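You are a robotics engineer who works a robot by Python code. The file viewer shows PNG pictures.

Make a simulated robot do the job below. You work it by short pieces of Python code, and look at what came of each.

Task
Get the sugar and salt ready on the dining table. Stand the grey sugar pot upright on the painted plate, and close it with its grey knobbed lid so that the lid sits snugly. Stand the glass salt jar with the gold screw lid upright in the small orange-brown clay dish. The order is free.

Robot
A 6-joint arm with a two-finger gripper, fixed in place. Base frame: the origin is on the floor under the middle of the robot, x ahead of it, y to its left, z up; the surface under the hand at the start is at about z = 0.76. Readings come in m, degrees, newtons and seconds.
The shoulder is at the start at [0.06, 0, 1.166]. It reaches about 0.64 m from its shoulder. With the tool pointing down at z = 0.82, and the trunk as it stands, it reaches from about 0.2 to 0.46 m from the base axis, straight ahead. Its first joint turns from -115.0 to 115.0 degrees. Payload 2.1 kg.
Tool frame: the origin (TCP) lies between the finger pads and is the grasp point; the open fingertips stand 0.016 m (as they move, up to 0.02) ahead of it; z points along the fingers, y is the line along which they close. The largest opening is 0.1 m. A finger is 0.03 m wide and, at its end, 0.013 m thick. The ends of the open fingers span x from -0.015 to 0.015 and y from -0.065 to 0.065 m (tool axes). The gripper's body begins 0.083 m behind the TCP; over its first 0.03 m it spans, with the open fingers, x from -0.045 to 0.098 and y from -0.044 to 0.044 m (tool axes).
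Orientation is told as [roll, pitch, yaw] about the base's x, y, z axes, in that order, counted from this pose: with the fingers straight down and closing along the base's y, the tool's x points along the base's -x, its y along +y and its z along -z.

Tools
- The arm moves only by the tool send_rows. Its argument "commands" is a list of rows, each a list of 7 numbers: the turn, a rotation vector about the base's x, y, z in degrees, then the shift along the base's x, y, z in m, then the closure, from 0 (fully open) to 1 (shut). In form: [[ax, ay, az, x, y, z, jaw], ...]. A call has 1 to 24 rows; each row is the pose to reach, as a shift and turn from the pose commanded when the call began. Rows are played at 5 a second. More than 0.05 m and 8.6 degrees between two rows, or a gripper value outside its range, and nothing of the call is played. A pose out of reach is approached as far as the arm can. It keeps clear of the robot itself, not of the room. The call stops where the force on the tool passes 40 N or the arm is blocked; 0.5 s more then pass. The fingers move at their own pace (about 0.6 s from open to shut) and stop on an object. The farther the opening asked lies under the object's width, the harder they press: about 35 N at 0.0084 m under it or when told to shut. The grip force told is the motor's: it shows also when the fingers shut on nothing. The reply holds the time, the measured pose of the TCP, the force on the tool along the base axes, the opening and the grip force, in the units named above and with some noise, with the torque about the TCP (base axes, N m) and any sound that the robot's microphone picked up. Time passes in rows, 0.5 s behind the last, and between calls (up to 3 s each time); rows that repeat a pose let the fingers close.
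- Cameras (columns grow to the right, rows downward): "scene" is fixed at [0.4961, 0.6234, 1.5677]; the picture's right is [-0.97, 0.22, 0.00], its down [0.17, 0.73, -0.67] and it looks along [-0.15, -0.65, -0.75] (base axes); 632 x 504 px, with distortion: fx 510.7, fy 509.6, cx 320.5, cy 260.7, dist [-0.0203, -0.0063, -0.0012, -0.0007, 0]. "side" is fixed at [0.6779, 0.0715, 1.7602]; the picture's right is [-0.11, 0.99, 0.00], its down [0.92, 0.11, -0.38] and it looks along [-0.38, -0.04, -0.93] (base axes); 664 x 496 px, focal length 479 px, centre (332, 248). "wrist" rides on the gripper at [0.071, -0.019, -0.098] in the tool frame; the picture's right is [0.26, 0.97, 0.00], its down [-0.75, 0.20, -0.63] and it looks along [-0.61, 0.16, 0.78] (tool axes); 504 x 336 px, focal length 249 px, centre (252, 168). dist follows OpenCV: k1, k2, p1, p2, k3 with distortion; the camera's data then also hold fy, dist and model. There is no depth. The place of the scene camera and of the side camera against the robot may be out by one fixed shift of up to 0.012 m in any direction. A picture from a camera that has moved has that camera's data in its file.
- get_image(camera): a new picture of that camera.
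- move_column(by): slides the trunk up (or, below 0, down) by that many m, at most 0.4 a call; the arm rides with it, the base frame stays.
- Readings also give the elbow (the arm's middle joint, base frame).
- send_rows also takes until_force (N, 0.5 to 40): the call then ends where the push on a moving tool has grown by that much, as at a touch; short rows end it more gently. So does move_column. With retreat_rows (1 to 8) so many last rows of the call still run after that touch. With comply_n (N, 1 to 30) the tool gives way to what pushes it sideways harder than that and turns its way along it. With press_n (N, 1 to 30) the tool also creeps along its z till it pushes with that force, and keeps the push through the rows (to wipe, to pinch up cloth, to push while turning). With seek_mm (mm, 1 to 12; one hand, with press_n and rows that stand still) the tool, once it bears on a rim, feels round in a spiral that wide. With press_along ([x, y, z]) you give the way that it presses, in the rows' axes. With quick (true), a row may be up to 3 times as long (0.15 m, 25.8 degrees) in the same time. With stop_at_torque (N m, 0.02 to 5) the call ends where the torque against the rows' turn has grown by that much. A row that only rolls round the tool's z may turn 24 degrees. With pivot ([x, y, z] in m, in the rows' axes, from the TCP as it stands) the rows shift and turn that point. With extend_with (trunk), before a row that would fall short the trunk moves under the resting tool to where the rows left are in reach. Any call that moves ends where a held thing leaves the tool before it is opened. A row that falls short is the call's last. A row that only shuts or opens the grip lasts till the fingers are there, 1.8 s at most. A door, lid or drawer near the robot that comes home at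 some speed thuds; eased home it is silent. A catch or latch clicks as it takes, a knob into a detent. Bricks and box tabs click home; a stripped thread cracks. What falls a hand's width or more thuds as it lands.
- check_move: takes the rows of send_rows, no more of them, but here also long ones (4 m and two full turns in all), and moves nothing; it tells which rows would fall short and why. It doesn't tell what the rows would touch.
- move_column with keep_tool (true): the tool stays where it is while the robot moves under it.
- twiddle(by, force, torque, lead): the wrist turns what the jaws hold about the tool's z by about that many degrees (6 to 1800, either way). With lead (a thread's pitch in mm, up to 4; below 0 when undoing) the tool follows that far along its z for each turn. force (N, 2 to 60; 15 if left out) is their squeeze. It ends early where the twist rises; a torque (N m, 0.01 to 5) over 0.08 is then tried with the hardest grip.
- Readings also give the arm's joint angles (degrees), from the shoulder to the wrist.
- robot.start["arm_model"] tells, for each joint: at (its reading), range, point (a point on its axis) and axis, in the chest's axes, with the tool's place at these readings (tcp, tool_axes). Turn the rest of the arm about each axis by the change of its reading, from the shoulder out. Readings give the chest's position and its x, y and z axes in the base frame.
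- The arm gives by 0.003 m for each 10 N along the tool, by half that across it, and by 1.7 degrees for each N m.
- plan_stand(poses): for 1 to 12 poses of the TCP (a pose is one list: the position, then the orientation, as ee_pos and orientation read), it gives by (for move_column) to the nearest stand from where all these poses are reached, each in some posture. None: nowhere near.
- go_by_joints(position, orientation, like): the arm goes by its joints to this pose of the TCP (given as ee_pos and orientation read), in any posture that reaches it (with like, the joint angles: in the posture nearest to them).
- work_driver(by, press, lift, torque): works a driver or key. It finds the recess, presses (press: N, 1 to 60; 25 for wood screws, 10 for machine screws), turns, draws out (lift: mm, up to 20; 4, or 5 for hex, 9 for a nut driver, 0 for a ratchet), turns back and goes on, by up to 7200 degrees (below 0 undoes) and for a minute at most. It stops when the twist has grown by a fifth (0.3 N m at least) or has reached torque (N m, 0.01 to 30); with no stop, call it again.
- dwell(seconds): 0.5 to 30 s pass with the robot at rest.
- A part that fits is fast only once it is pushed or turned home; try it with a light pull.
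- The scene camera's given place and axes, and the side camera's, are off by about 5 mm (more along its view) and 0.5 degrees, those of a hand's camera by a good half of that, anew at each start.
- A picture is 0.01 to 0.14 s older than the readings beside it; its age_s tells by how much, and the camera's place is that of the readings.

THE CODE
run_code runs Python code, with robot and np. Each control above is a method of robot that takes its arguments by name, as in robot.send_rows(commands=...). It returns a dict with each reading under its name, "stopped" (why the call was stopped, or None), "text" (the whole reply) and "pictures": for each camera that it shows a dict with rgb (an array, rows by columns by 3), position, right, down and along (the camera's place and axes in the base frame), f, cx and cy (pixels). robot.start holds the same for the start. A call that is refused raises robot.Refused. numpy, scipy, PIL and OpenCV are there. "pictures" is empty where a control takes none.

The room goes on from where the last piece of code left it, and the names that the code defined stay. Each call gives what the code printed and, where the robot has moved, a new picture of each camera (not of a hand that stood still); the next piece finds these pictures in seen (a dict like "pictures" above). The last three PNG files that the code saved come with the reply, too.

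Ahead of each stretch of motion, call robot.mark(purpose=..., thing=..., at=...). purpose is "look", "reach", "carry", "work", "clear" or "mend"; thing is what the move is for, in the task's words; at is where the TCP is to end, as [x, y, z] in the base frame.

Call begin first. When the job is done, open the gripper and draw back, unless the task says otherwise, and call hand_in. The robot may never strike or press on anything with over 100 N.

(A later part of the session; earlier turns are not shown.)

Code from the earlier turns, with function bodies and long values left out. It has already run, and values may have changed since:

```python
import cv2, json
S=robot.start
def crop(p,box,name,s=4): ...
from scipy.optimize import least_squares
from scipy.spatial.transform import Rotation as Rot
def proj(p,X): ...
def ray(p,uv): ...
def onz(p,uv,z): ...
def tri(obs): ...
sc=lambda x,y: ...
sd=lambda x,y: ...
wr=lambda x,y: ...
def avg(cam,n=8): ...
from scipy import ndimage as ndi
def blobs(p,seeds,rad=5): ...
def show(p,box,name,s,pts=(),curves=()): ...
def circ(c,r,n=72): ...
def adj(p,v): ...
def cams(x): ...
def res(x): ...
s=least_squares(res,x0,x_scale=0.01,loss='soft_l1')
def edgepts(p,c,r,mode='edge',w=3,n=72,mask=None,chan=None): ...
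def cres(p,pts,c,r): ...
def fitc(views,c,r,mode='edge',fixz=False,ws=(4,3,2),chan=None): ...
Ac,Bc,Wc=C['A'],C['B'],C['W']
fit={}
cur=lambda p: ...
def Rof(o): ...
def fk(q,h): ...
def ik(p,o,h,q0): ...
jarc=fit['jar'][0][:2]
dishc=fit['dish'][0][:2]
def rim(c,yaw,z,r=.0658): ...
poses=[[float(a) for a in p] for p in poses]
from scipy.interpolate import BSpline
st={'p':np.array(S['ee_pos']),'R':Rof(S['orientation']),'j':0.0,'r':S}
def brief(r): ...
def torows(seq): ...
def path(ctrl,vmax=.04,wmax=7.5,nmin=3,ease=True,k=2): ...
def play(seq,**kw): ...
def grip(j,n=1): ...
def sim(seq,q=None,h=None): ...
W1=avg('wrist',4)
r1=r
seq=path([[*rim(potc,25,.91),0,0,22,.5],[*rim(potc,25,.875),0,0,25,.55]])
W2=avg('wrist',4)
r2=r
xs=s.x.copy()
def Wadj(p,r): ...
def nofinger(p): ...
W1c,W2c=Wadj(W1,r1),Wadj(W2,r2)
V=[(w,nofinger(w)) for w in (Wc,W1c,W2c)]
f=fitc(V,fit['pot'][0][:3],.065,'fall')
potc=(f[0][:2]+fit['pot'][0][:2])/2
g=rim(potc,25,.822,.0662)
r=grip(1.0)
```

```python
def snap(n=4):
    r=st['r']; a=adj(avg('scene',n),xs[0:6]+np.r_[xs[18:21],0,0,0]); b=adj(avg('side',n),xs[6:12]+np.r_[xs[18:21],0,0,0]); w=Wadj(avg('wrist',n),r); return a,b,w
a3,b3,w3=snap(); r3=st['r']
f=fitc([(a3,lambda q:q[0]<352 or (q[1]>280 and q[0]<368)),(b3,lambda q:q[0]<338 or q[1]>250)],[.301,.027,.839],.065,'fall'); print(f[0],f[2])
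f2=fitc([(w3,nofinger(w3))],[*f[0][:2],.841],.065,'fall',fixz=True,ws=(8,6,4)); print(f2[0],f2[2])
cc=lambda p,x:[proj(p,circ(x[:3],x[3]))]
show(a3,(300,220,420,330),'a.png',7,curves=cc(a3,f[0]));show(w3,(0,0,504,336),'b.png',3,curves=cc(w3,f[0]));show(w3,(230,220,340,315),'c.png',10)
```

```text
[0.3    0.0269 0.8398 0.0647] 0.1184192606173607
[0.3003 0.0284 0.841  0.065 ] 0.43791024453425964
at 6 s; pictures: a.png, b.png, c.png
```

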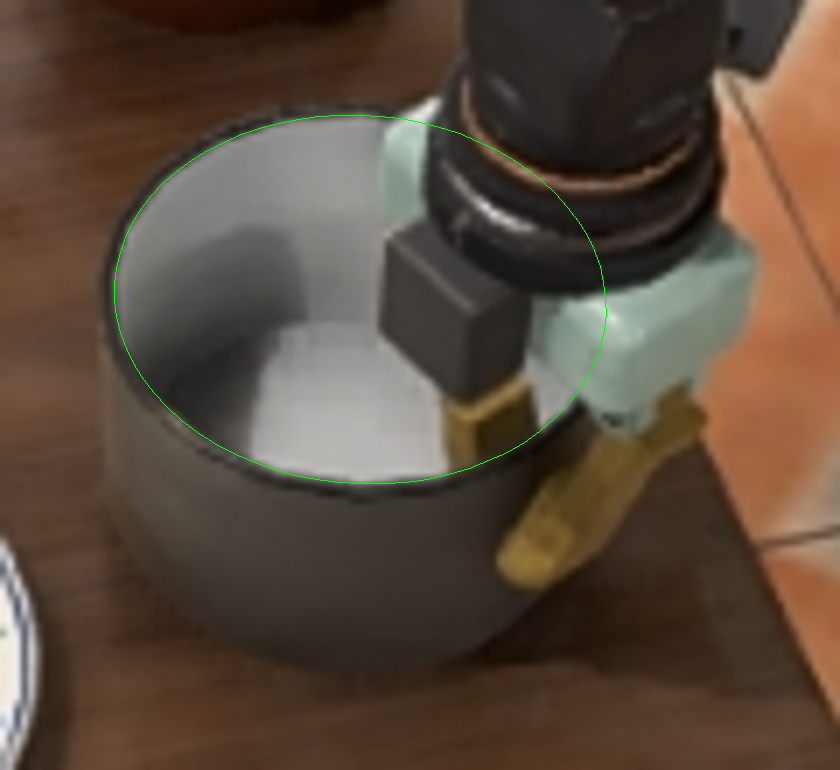

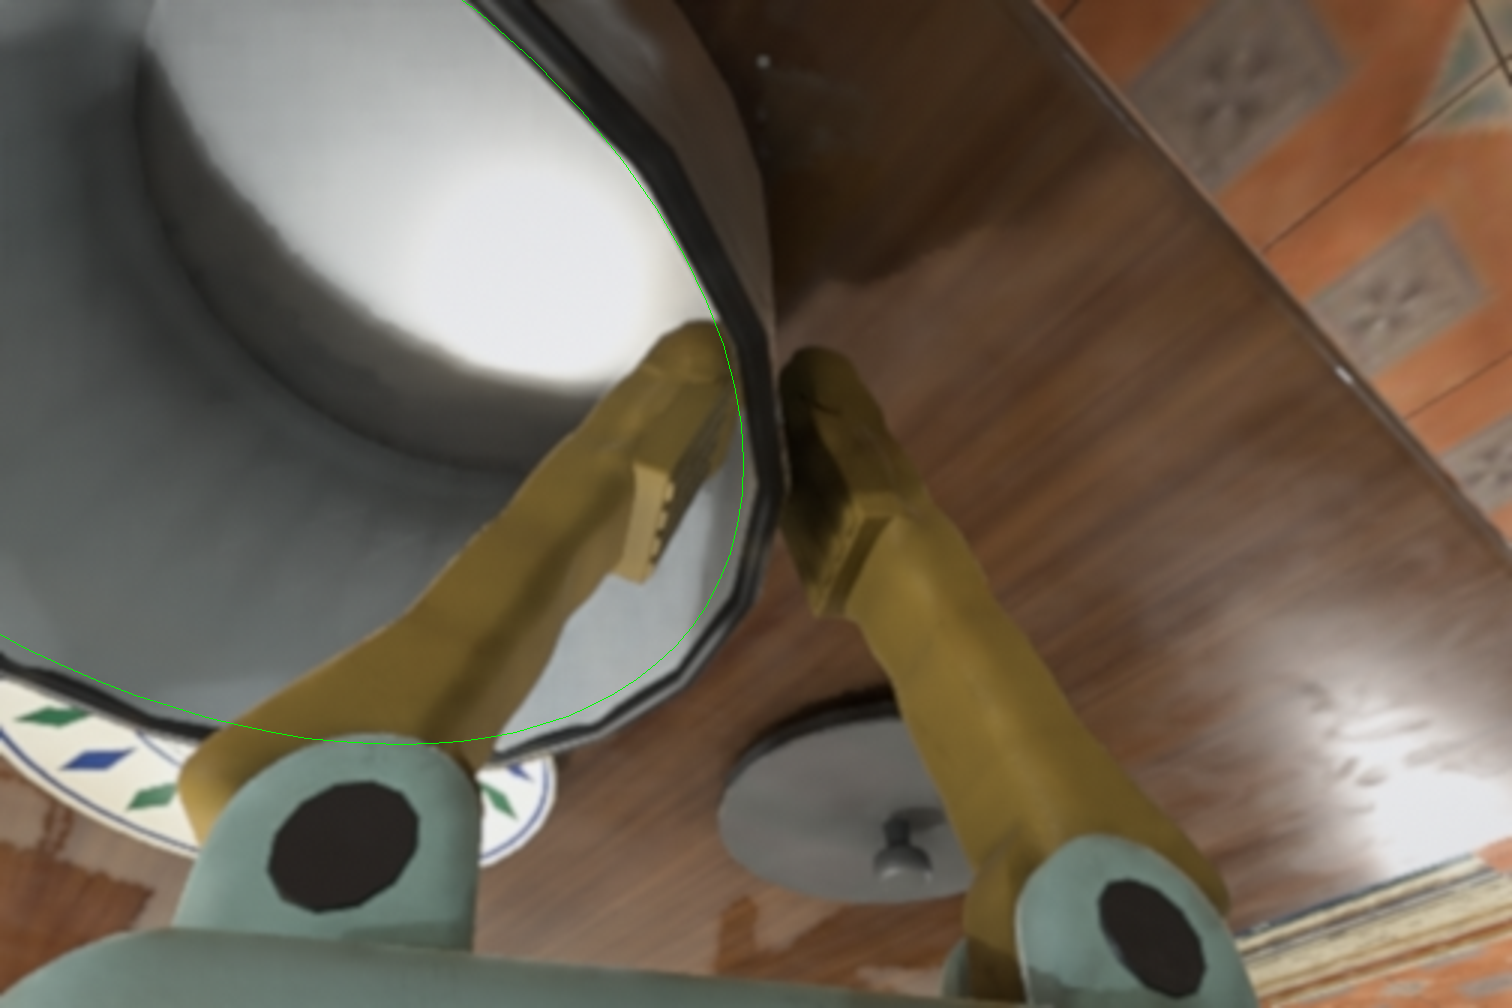

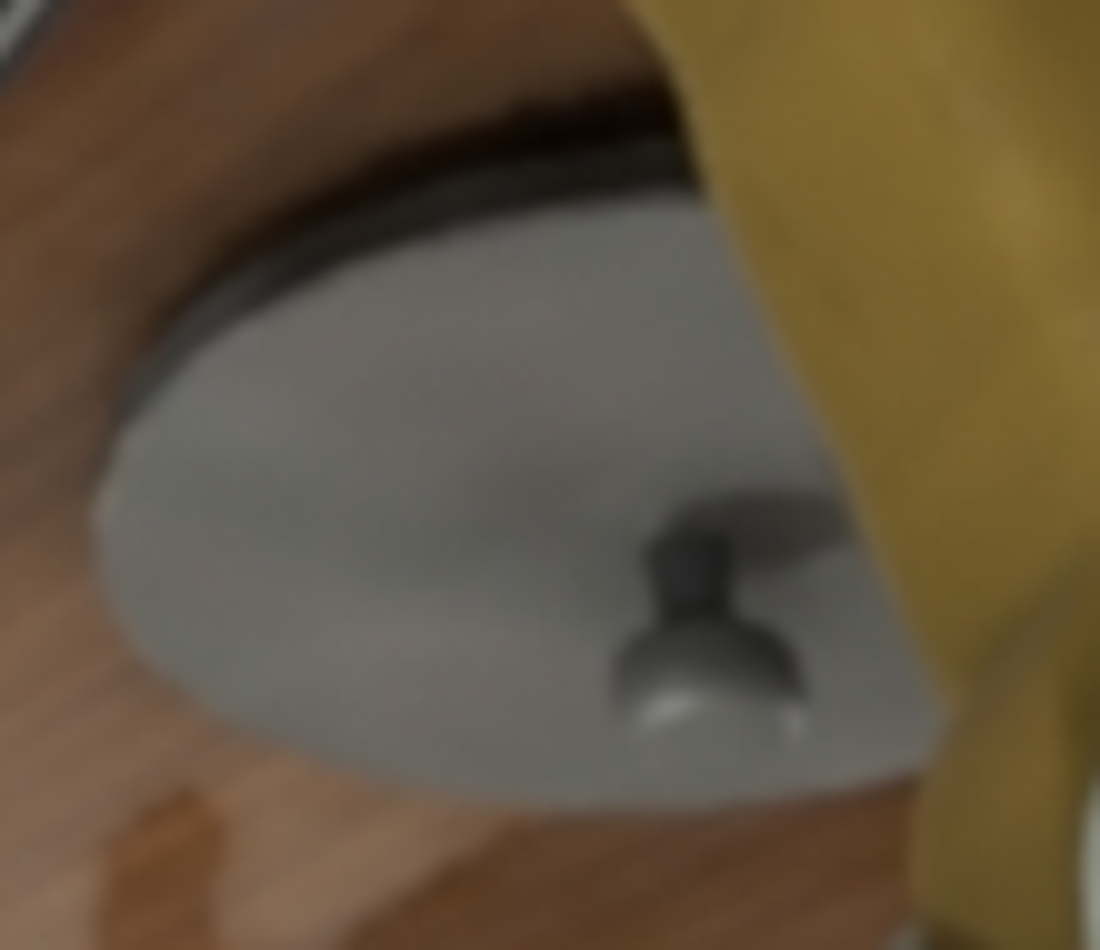

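```python
offp=Rof(r3['orientation']).inv().apply(np.r_[.3002,.0276,.8405]-r3['ee_pos']); print(offp)
platec=np.array([.4873,.062])
end=np.r_[platec,.845]-Rof([0,0,50]).apply(offp); print(end)
robot.mark(purpose='carry',thing='grey sugar pot',at=[float(a) for a in end])
p=st['p']
r=play(path([[p[0],p[1],.87,0,0,25,1],[p[0]+.03,p[1]+.003,.885,0,0,29,1]],vmax=.02))
a4,b4,w4=snap(); r4=r
show(a4,(260,190,420,330),'a.png',7);show(w4,(0,0,504,336),'b.png',3);show(b4,(280,190,400,310),'c.png',8)
```

```text
[ 0.0031 -0.0663  0.0193]
[0.4346 0.1023 0.8257]
{'stopped': None, 'time_s': 7.3, 'ee_pos': [0.2992, 0.0884, 0.8849], 'orientation': [0.1, 0.1, 28.9], 'ft_force': [-0.1, 0.0, -5.1], 'wrist_torque': [0.23, 0.12, 0.0], 'finger_gap': 0.0053, 'grip_force': 33.5, 'joint angles': [-20.2, 23.7, 0.0, 121.6, 0.4, 34.7, -9.0], 'chest position': [0.0018, -0.0008, 1.0653]}
at 7 s; pictures: scene, wrist, side, a.png, b.png, c.png
```

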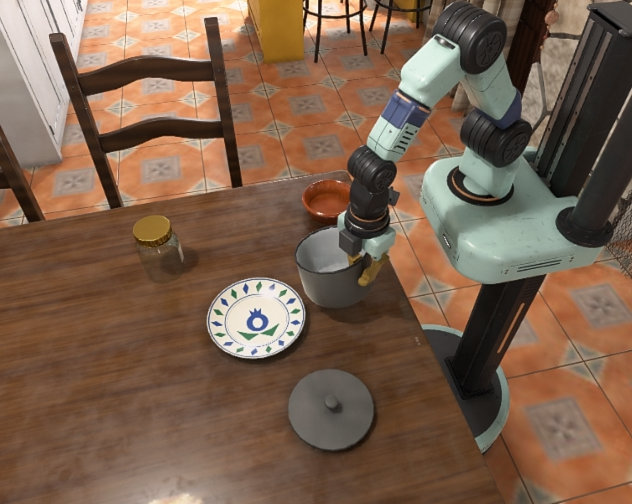

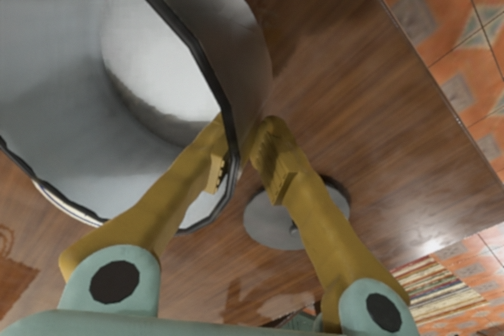

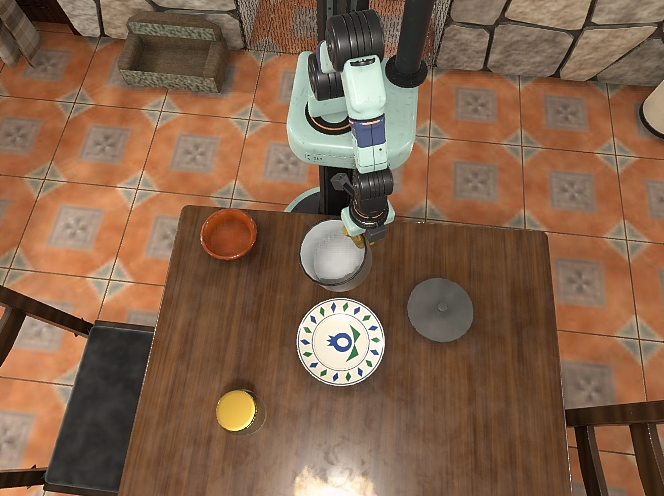

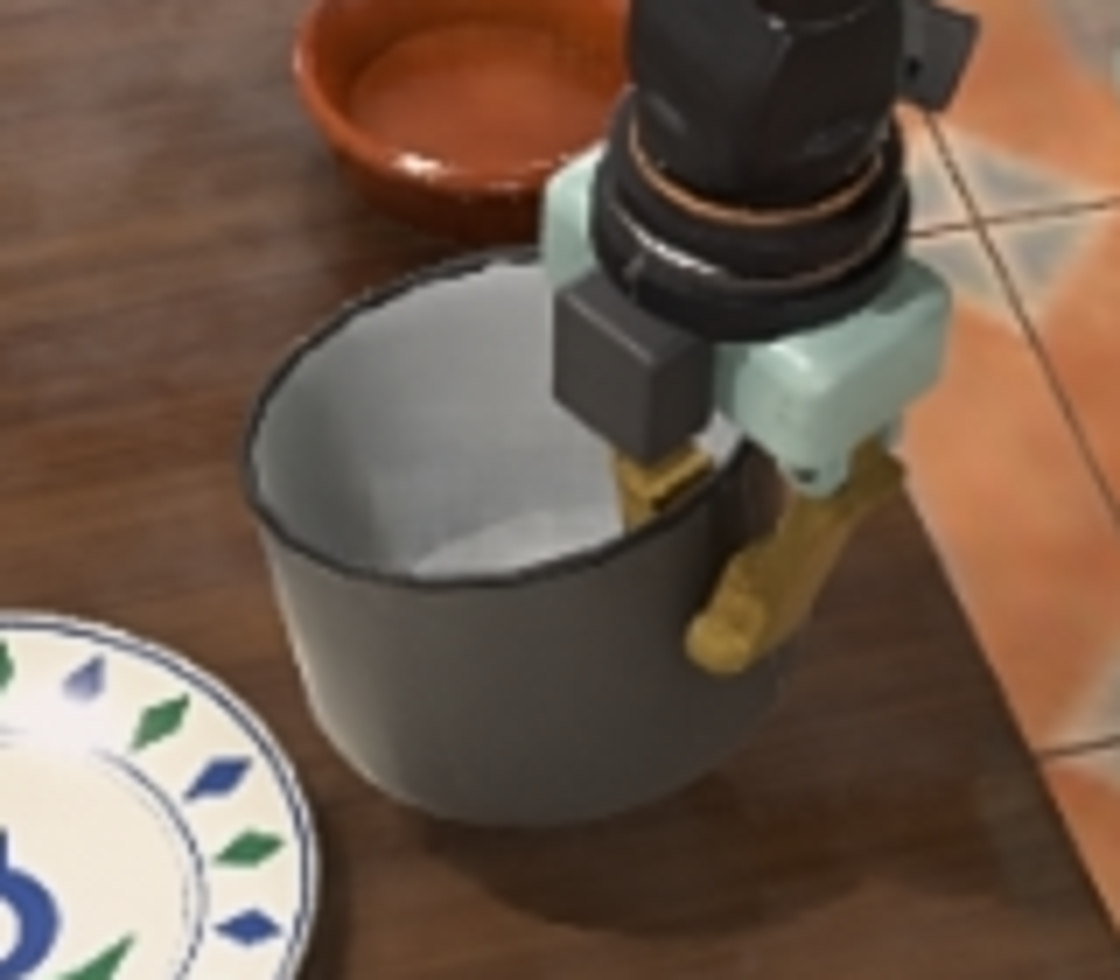

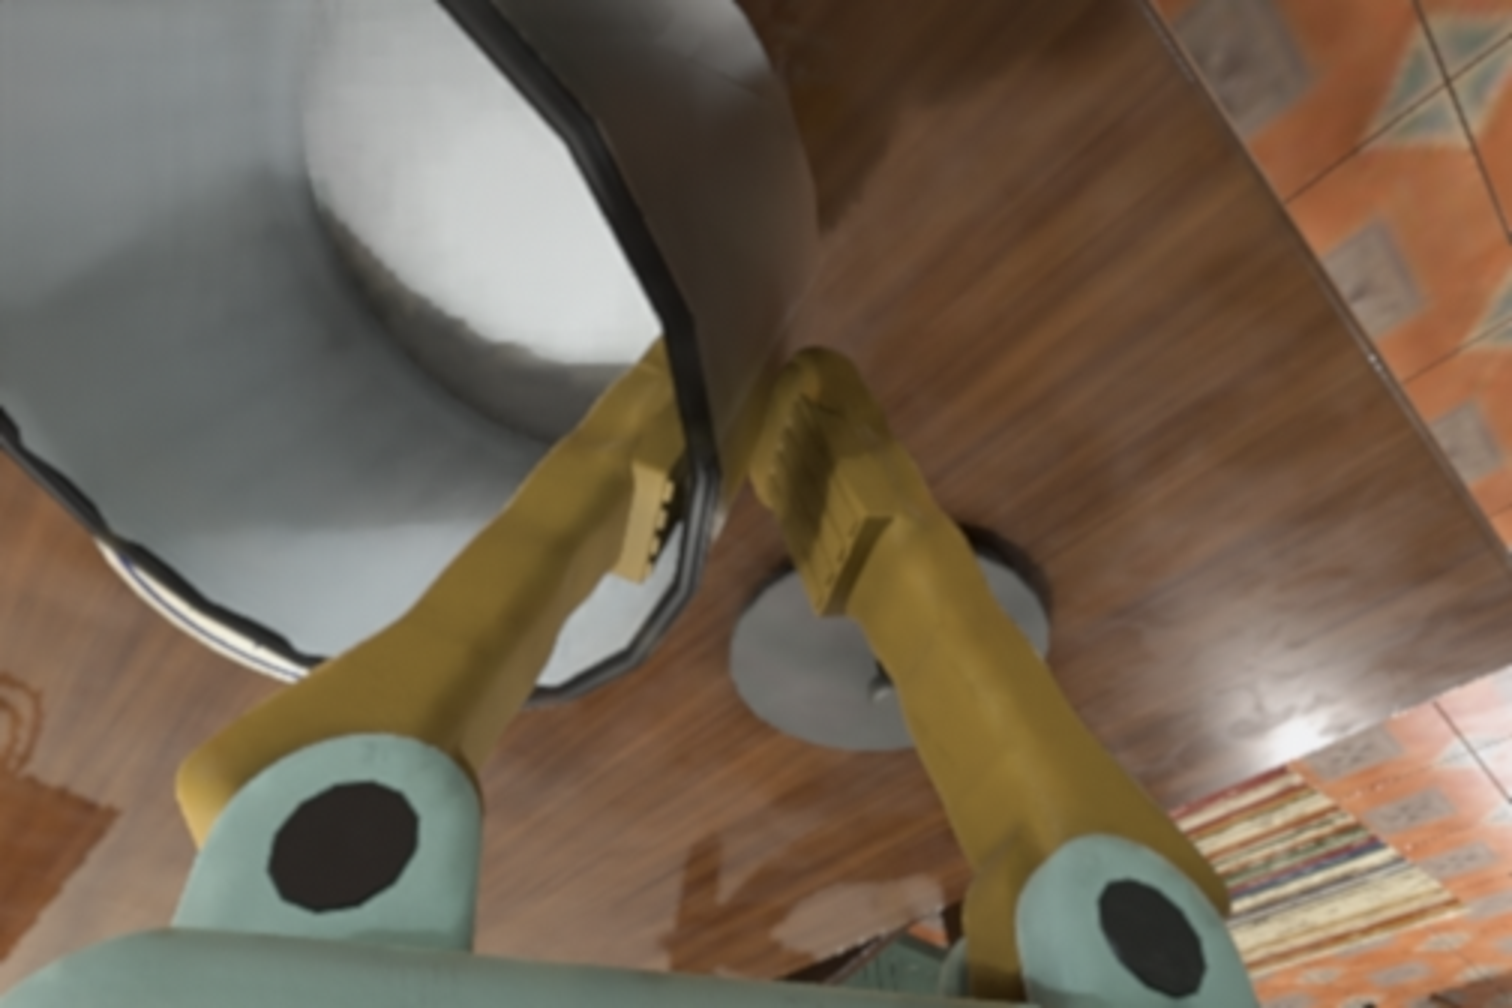

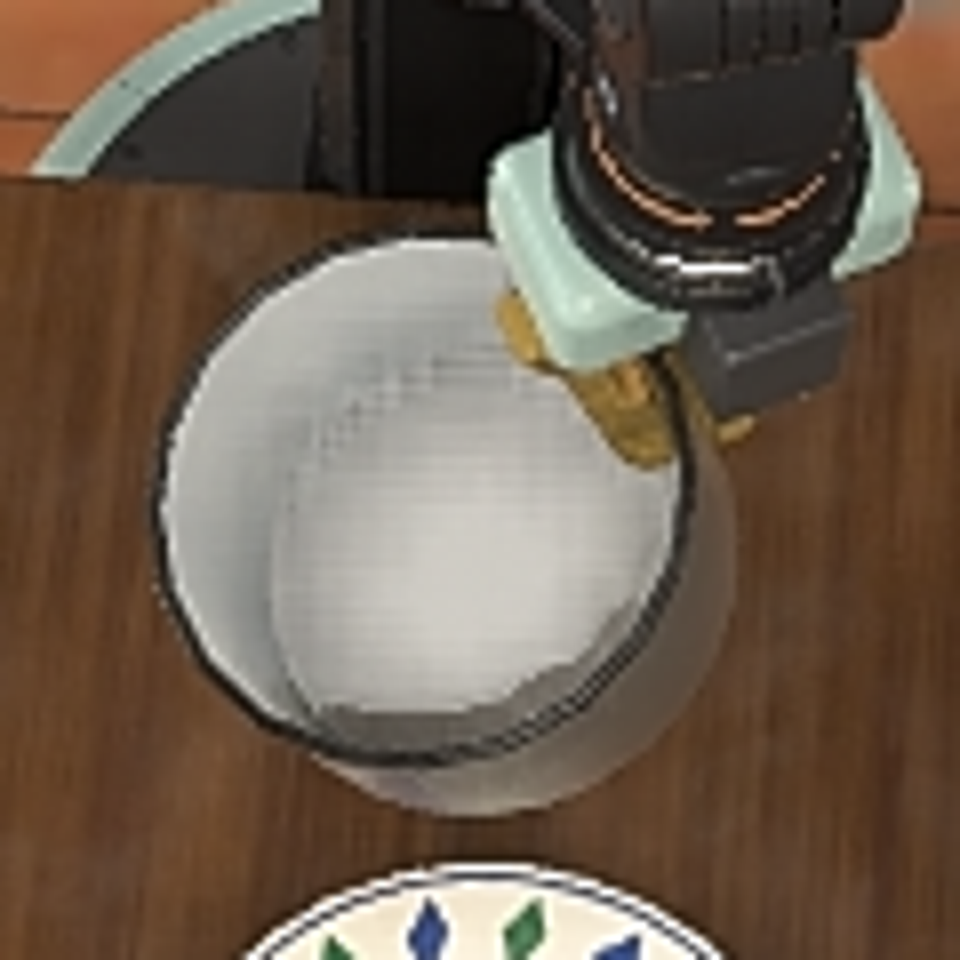

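```python
def tcam(p,c,t):
    # camera expressed in a frame whose origin is c and which is tilted by rotvec t
    Rm=Rot.from_rotvec([t[0],t[1],0]).as_matrix().T; q=dict(p); q['position']=Rm@(p['position']-c)
    for k in ['right','down','along']: q[k]=Rm@p[k]
    return q
Z=np.zeros(3)
def fitpts(views,E,x,r): 
    f=lambda y:np.concatenate([cres(tcam(p,y[:3],y[3:5]),e,Z,r) for p,e in zip(views,E)])
    s=least_squares(f,x,loss='cauchy',f_scale=.7,x_scale=[.01,.01,.01,.1,.1]); return s.x,np.median(abs(s.fun))
def fitt(views,x,r,mode='fall',ws=(3,2,2),chan=None):
    for w in ws:
        E=[edgepts(tcam(p,x[:3],x[3:5]),Z,r,mode,w,mask=m,chan=chan) for p,m in views]
        x,e=fitpts([p for p,m in views],E,x,r)
    return x,e
ct=lambda p,x,r,dz=0:proj(tcam(p,x[:3],x[3:5]),circ([0,0,dz],r))
ea=np.array([(255,460),(290,380),(360,310),(490,262),(290,535),(360,570),(450,578),(560,555),(620,530)])/7+[260,190]
eb=np.array([(165,510),(200,370),(310,265),(430,238),(220,660),(300,730),(420,752),(560,700),(650,590),(680,480)])/8+[280,190]
x,e=fitpts([a4,b4],[ea,eb],np.array([.336,.025,.888,.22,.12]),.0648); print(x,e)
x,e=fitt([(a4,lambda q:q[0]<335 or (q[1]>262 and q[0]<346)),(b4,lambda q:q[0]<339 or q[1]>250)],x,.0648); print(x,np.degrees(x[3:]),e)
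x2,e=fitt([(a4,lambda q:q[0]<335 or (q[1]>262 and q[0]<346)),(b4,lambda q:q[0]<339 or q[1]>250),(w4,nofinger(w4))],x,.0648,ws=(5,4,3)); print(x2,np.degrees(x2[3:]),e)
xp4=x
cv=lambda p,x:[ct(p,x,.0648),ct(p,x,.064,-.085)]
show(a4,(260,190,420,330),'a.png',7,curves=cv(a4,x));show(w4,(0,0,504,336),'b.png',3,curves=cv(w4,x));show(b4,(280,190,400,310),'c.png',8,curves=cv(b4,x))
Rt4=Rof(r4['orientation']); Rp=Rot.from_rotvec([x[3],x[4],0])
Rlev=Rp.inv()*Rt4; print(Rlev.as_euler('xyz',degrees=True)); offp=Rt4.inv().apply(x[:3]-r4['ee_pos'])
e0=Rlev.as_euler('xyz',degrees=True)
for yaw in (0,15,30,50,70,90):
    Rr=Rof([e0[0],e0[1],yaw]); t=np.r_[platec,.846]-Rr.apply(offp); wv=t+Rr.apply([0,0,.22])-[.06,0,1.065]
    print(yaw,t,np.linalg.norm(wv),ik(t,Rr,1.065,np.array(r4['joint angles'])))
```

```text
[0.3379 0.0267 0.8858 0.2242 0.2121] 0.20386127504321822
[0.3377 0.0266 0.8842 0.2285 0.1683] [13.0897  9.6454] 0.18860835440149185
[0.3378 0.0276 0.8856 0.2259 0.1563] [12.9408  8.9556] 0.3356474405489562
[-16.0273  -1.9943  29.1684]
0 [0.4842 0.132  0.8263] 0.4600081273386577 (array([-24.8418,  85.6428,  -0.    ,  16.2724, -15.6612,  78.3385,
        27.6462]), np.float64(24.048299206662605))
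15 [0.4661 0.1288 0.8263] 0.4267417939696966 (array([-25.8669,  85.8751,  -0.    ,  16.278 , -16.4181,  79.0816,
        14.394 ]), np.float64(1.6636236273088145))
30 [0.4496 0.121  0.8263] 0.3925903999339538 (array([-25.7625,  64.8102,   0.    ,  60.8716, -20.0299,  52.8533,
         8.0068]), np.float64(9.124562661435627e-05))
50 [0.4317 0.1046 0.8263] 0.34991997731600033 (array([-23.3475,  53.749 ,  -0.    ,  85.2086, -24.2504,  34.3753,
        -7.0523]), np.float64(3.102954694851505e-05))
70 [0.4205 0.083  0.8263] 0.3172430177362045 (array([-17.8947,  47.4839,   0.    ,  99.5715, -23.9761,  20.6565,
       -30.2434]), np.float64(1.485725403877385e-05))
90 [0.4173 0.0589 0.8263] 0.30224849495235073 (array([ -9.8996,  44.9733,  -0.    , 105.5153,  -3.6404,  13.4124,
       -76.4003]), np.float64(0.00011329379805543516))
at 7 s; pictures: a.png, b.png, c.png
```

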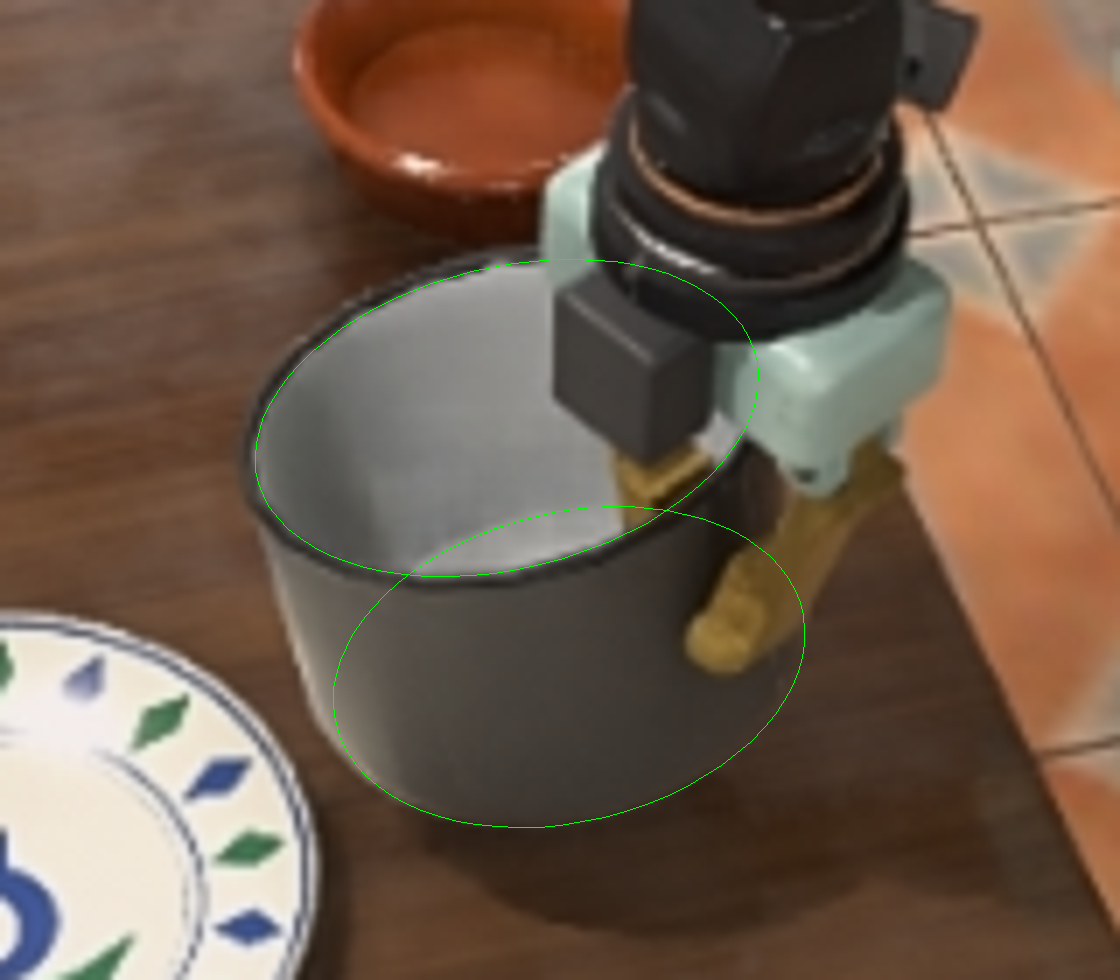

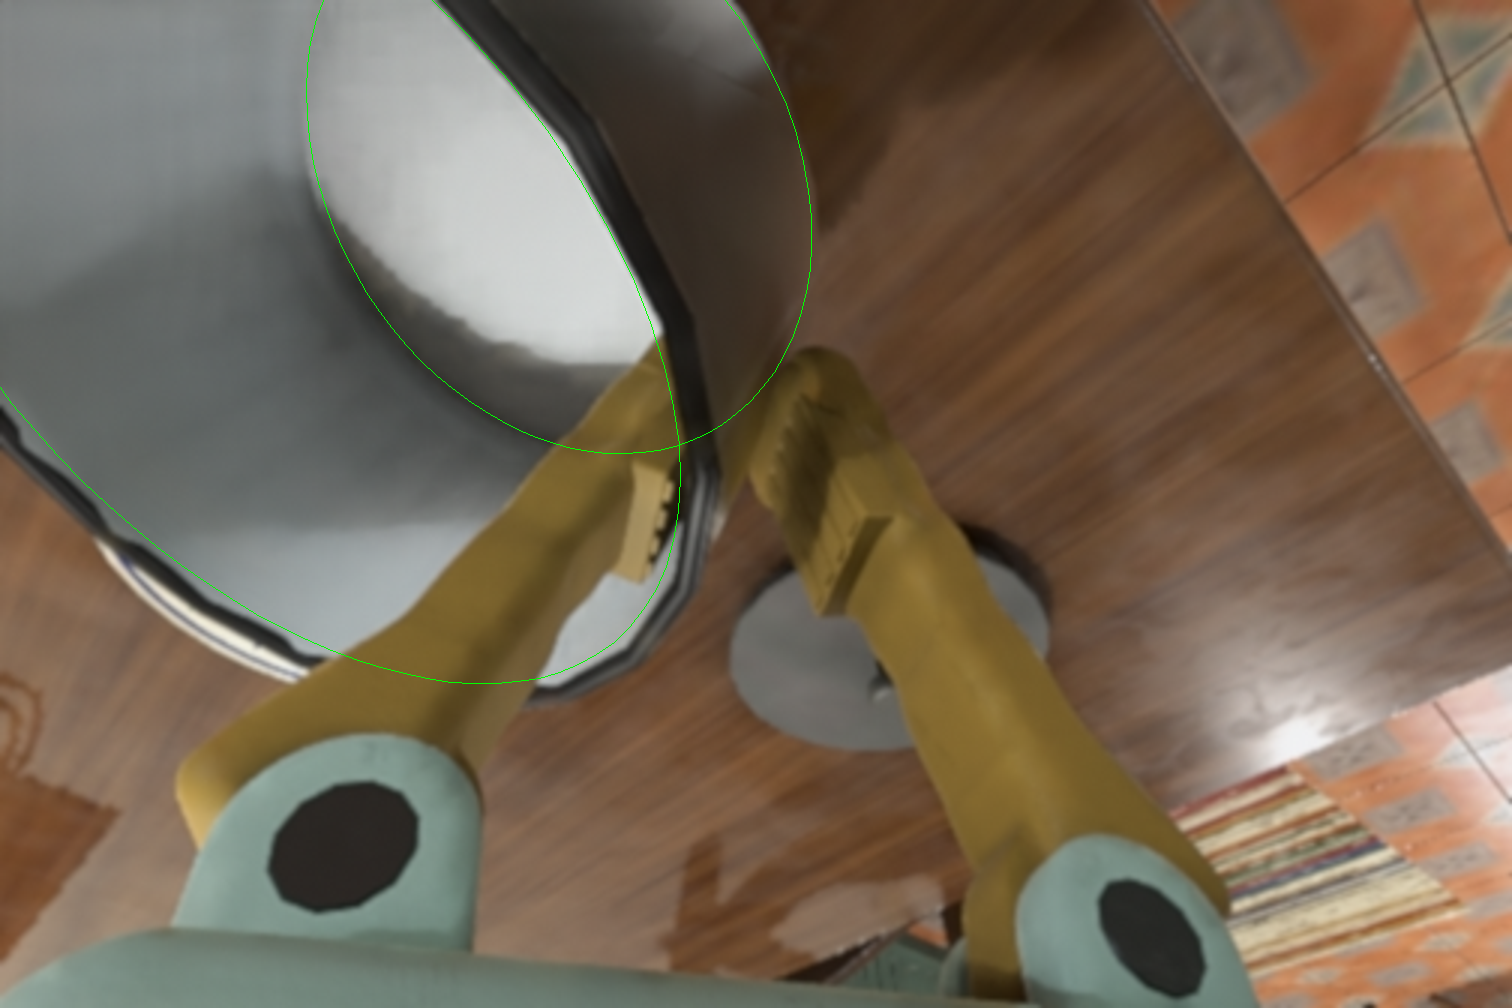

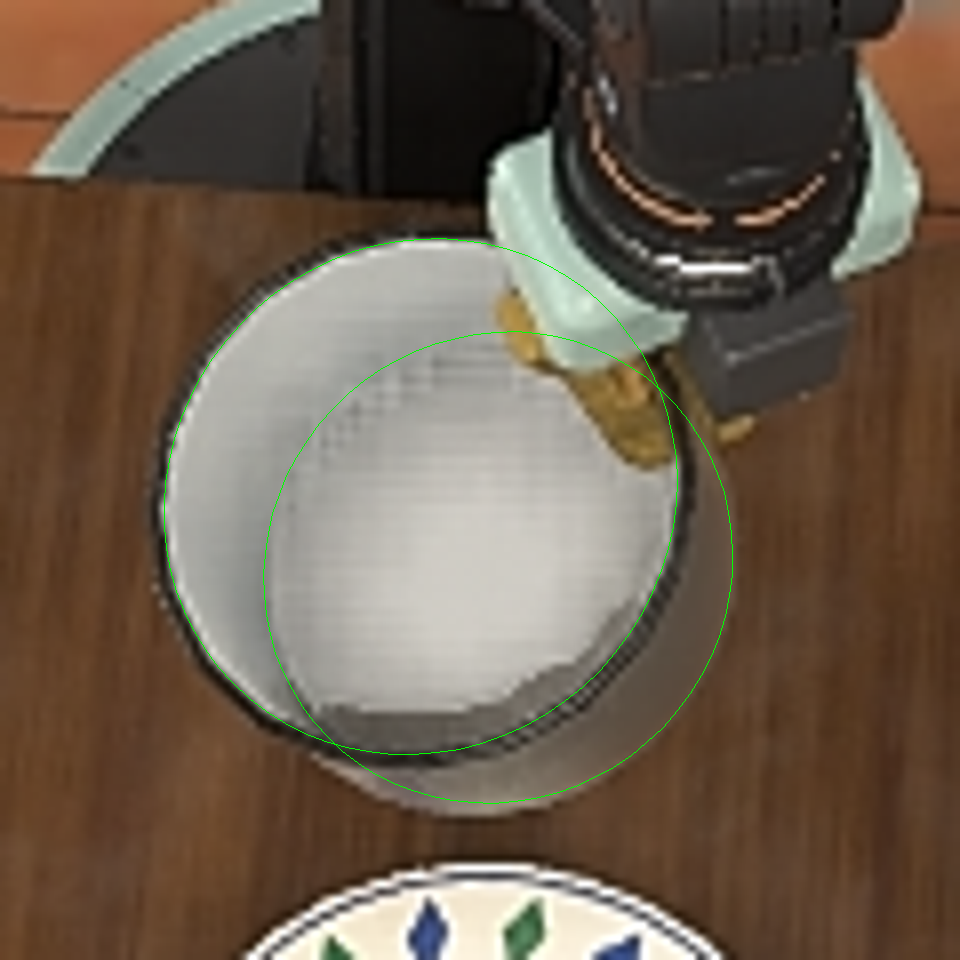

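```python
op=[-15.5,-.9,42]
end=np.r_[platec,.846]-Rof(op).apply(offp); print(end)
robot.mark(purpose='carry',thing='grey sugar pot',at=[float(a) for a in end])
seq=path([[.345,.095,.893,-11,-.6,33,1],[end[0],end[1],.885,*op,1],[end[0],end[1],.848,*op,1]],vmax=.025,wmax=5)
print(robot.check_move(commands=torows(seq))['text'],len(seq))
r=play(seq)
a5,b5,w5=snap(); r5=r
c=np.array(r['ee_pos'])+Rof(r['orientation']).apply(offp)
x=np.r_[c,0,0]
ca=proj(a5,c)[0]; cb=proj(b5,c)[0]
x,e=fitt([(a5,lambda q:q[0]<ca[0]+10 or q[1]<ca[1]-8),(b5,lambda q:q[0]<cb[0] or q[1]>cb[1]-5)],x,.0648); print(c,x,np.degrees(x[3:]),e)
show(a5,(190,210,350,370),'a.png',7,curves=cv(a5,x));show(w5,(0,0,504,336),'b.png',3,curves=cv(w5,x));show(b5,(280,270,410,400),'c.png',8,curves=cv(b5,x))
```

```text
[0.4377 0.1118 0.827 ]
every row is in reach 9
{'stopped': None, 'time_s': 9.6, 'ee_pos': [0.4386, 0.1124, 0.8481], 'orientation': [-15.3, -0.8, 41.9], 'ft_force': [-0.1, 0.0, -4.9], 'wrist_torque': [0.19, 0.24, 0.01], 'finger_gap': 0.0053, 'grip_force': 33.9, 'joint angles': [-24.5, 54.8, 0.0, 75.4, -20.1, 46.2, -3.7], 'chest position': [-0.0001, 0.0008, 1.0659]}
[0.4882 0.0625 0.8668] [ 0.4868  0.0634  0.8658 -0.0112  0.0081] [-0.6429  0.4621] 0.2363738720016449
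at 10 s; pictures: scene, wrist, side, a.png, b.png, c.png
```

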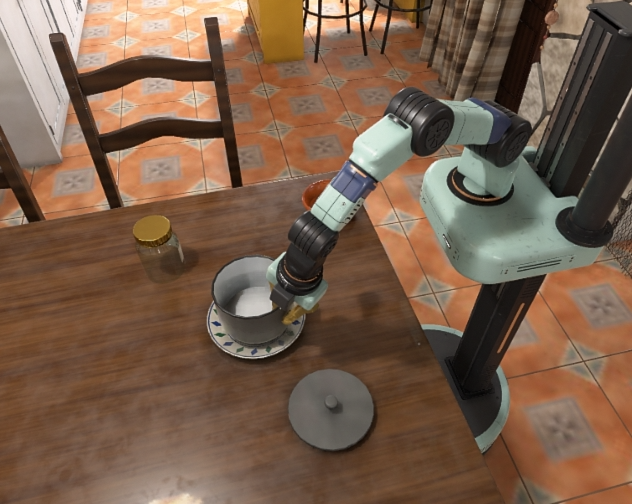

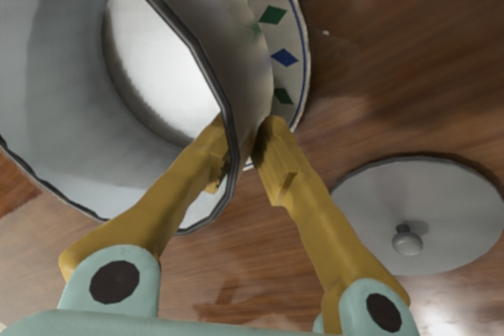

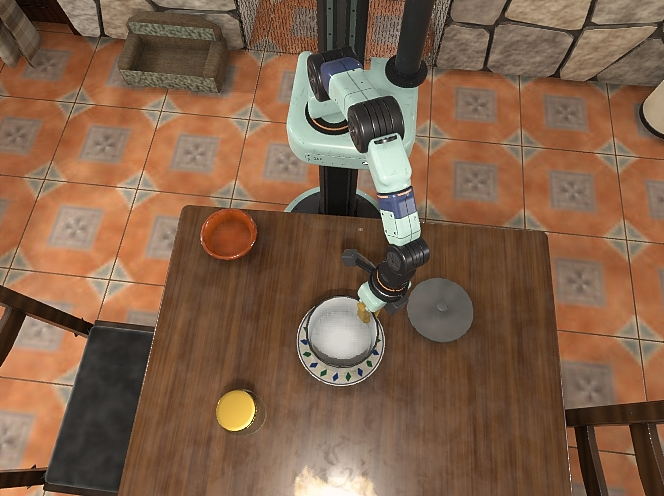

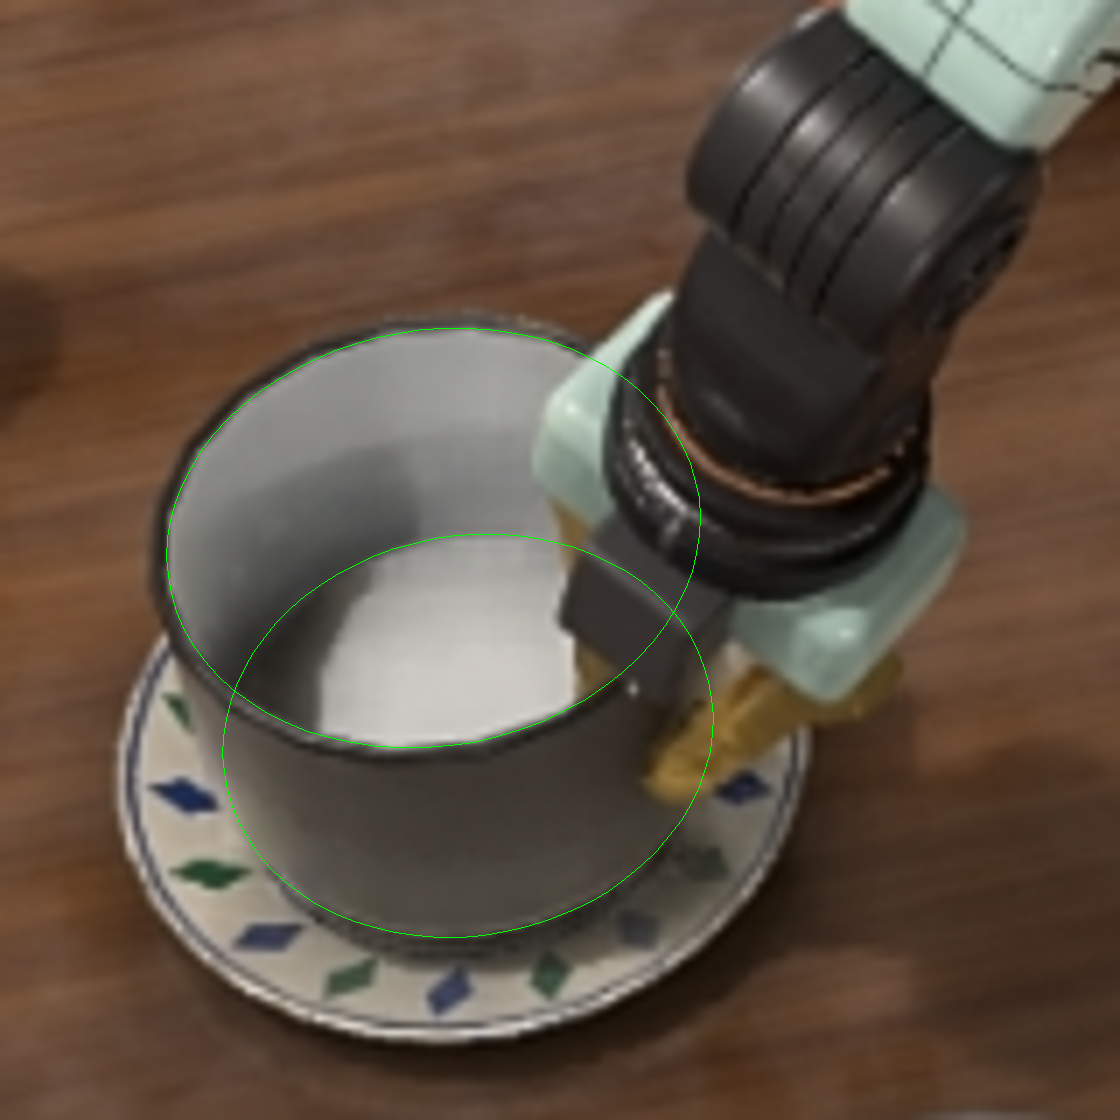

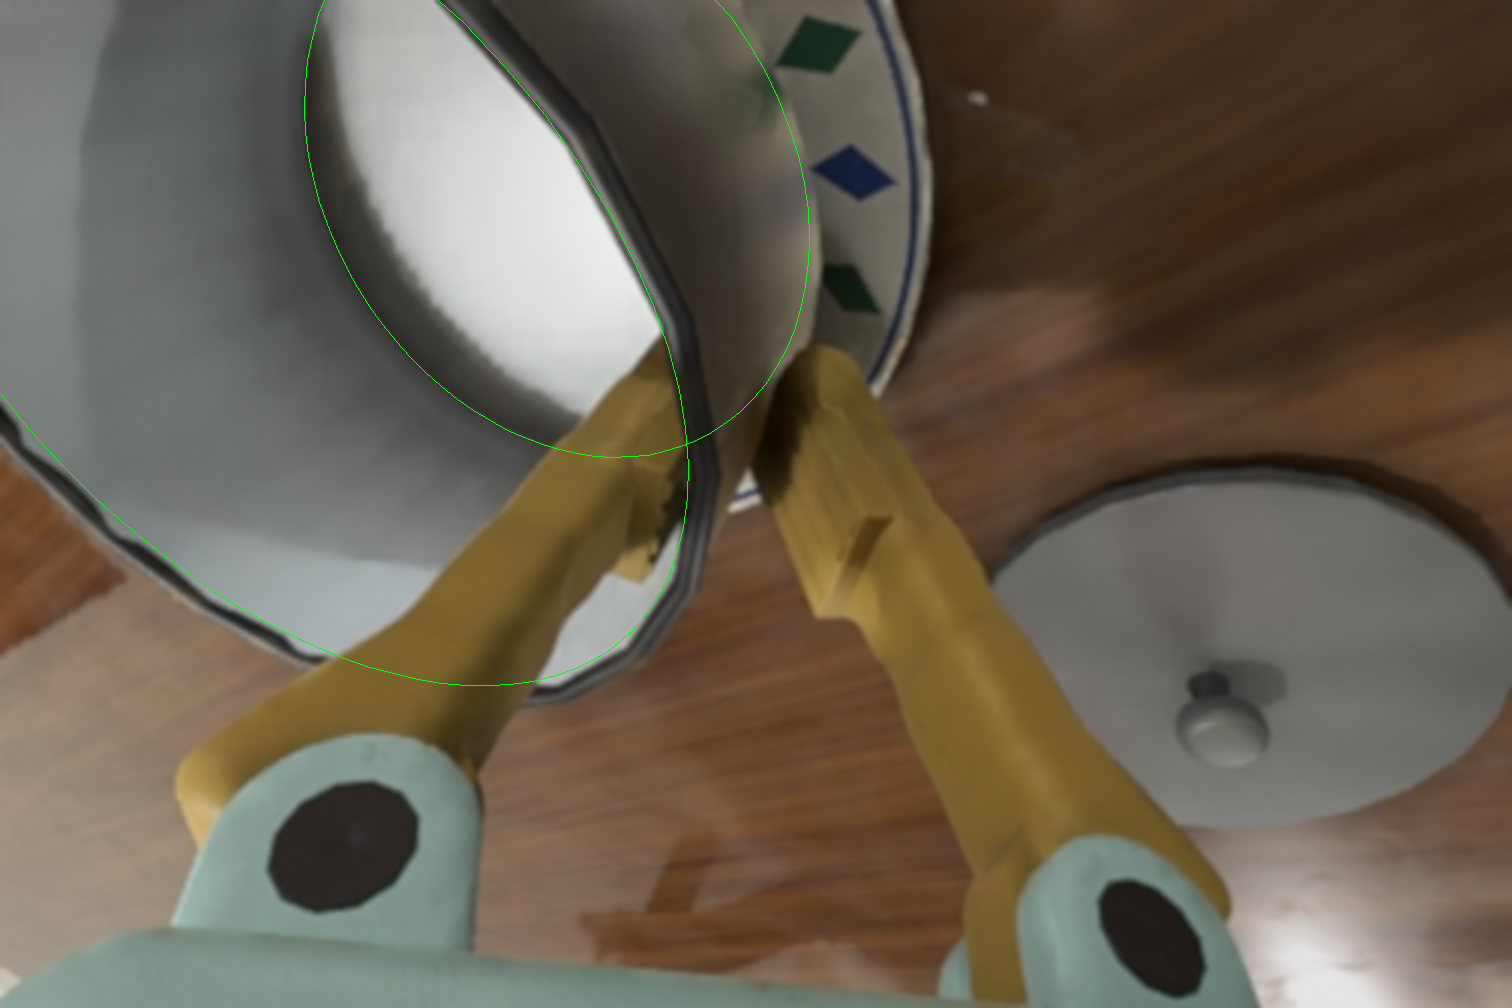

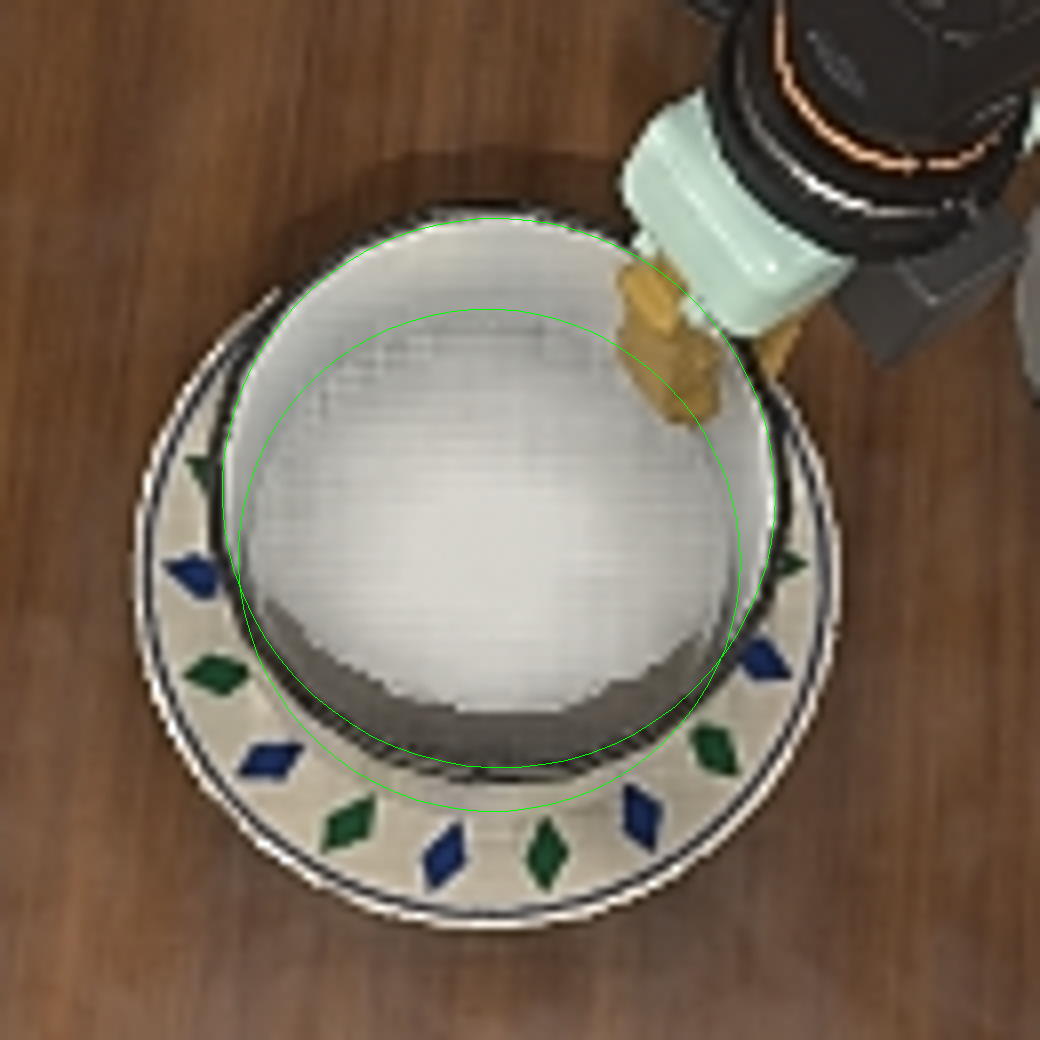

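```python
def line(d,n,j=None): return [(st['p']+np.array(d)*(i+1)/n,st['R'],st['j'] if j is None else j) for i in range(n)]
p=st['p'].copy()
seq=[(p+[.0011*min(1,(i+1)/2),-.001*min(1,(i+1)/2),-dz],st['R'],1) for i,dz in enumerate([.005,.010,.013,.0155,.018,.020,.022,.024,.026,.028,.030])]
r=play(seq,until_force=4.5)
a6,b6,w6=snap()
c=np.array(r['ee_pos'])+Rof(r['orientation']).apply(offp)
ca=proj(a6,c)[0]; cb=proj(b6,c)[0]
x,e=fitt([(a6,lambda q:q[0]<ca[0]+10 or q[1]<ca[1]-8),(b6,lambda q:q[0]<cb[0] or q[1]>cb[1]-5)],np.r_[c,0,0],.0648); print(c,x,np.degrees(x[3:]),e)
```

```text
{'stopped': "stopped in row 6: the force on the tool changed by as much as was asked; the commanded pose now lies on the row's line, as far along as the tool got", 'time_s': 11.3, 'ee_pos': [0.4385, 0.1113, 0.8341], 'orientation': [-15.7, -0.9, 41.9], 'ft_force': [-1.0, 0.5, -5.3], 'wrist_torque': [0.24, 0.23, 0.01], 'finger_gap': 0.0053, 'grip_force': 33.9, 'joint angles': [-24.6, 57.1, 0.0, 75.3, -21.5, 44.0, -2.1], 'chest position': [-0.0003, 0.0007, 1.0659]}
[0.4879 0.0615 0.8533] [ 0.4876  0.0623  0.8521 -0.0126  0.0072] [-0.7237  0.4143] 0.2331460725877684
at 11 s; pictures: scene, wrist, side
```

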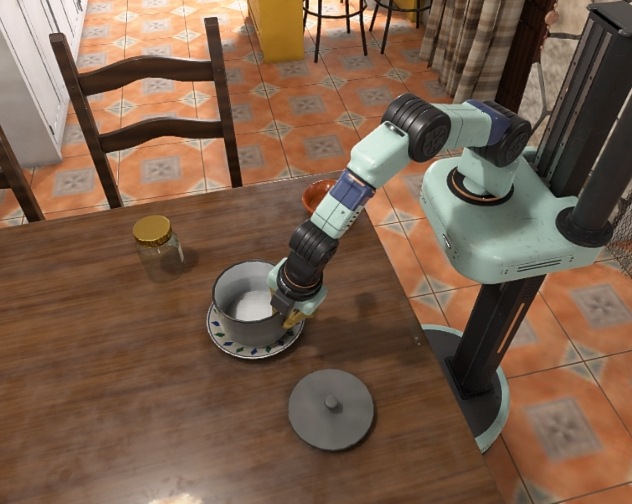

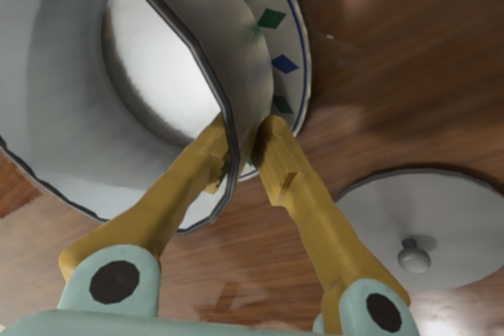

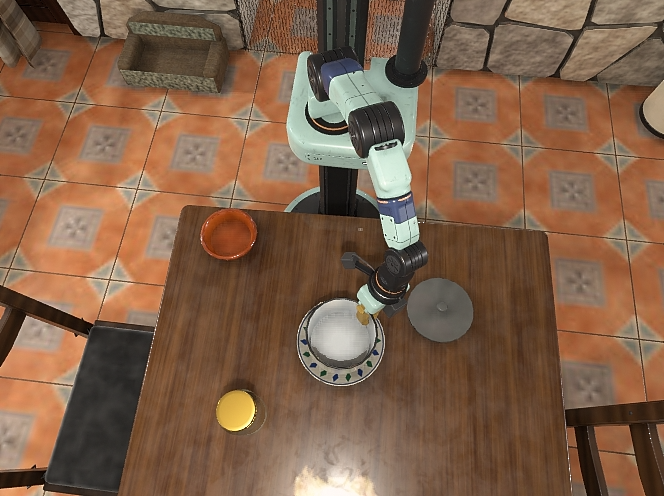

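```python
r=play(line([0,0,-.0022],2))
a6,b6,w6=snap()
c=np.array(r['ee_pos'])+Rof(r['orientation']).apply(offp)
x,e=fitt([(a6,lambda q:q[0]<ca[0]+10 or q[1]<ca[1]-8),(b6,lambda q:q[0]<cb[0] or q[1]>cb[1]-5)],np.r_[c,0,0],.0648); print(c,x,np.degrees(x[3:]),e)
# knob
kn=[(w5,wr(1222,730)),(w3,(230+71,220+69.5)),(W2c,wr(886,741)),(W1c,wr(950,574)),(Wc,wr(911,444)),(Ac,sc(884,966)),(Bc,sd(1049,465))]
print(tri(kn)); print(tri(kn[:5]))
print('stem base',tri([(w5,wr(1208,686)),(w3,(230+68.7,220+55)),(W2c,wr(883,714))]))
K=tri(kn)[0]
kc=lambda p:[proj(p,circ(K,.0105)),proj(p,circ([K[0],K[1],.7685],.07))]
show(w5,(340,190,470,290),'a.png',9,curves=kc(w5));show(w3,(230,220,340,315),'b.png',10,curves=kc(w3))
```

```text
{'stopped': None, 'time_s': 11.8, 'ee_pos': [0.4388, 0.1107, 0.8325], 'orientation': [-16.0, -1.0, 41.8], 'ft_force': [-0.1, -0.3, 1.5], 'wrist_torque': [0.09, 0.08, -0.01], 'finger_gap': 0.0053, 'grip_force': 34.2, 'joint angles': [-24.7, 57.3, 0.0, 75.3, -22.0, 43.7, -1.5], 'chest position': [0.0003, -0.0004, 1.0661]}
[0.4881 0.0608 0.8521] [ 0.4876  0.062   0.852  -0.0113  0.0056] [-0.6447  0.3229] 0.2812918675412387
(array([0.3944, 0.2636, 0.7861]), [array([-0.5, -0.7]), array([-0.3, -1.6]), array([0.5, 0.7]), array([0.3, 0.9]), array([-0.1,  0.5]), array([ 0.6, -0. ]), array([-0.2, -0. ])])
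(array([0.3936, 0.2628, 0.787 ]), [array([ 0.6, -0.7]), array([-0.2, -1.4]), array([0.6, 0.8]), array([0.1, 0.7]), array([-0.3,  0.3])])
stem base (array([0.3945, 0.2636, 0.7711]), [array([0.1, 0.2]), array([-0.,  0.]), array([-0.1, -0.1])])
at 12 s; pictures: scene, wrist, side, a.png, b.png
```

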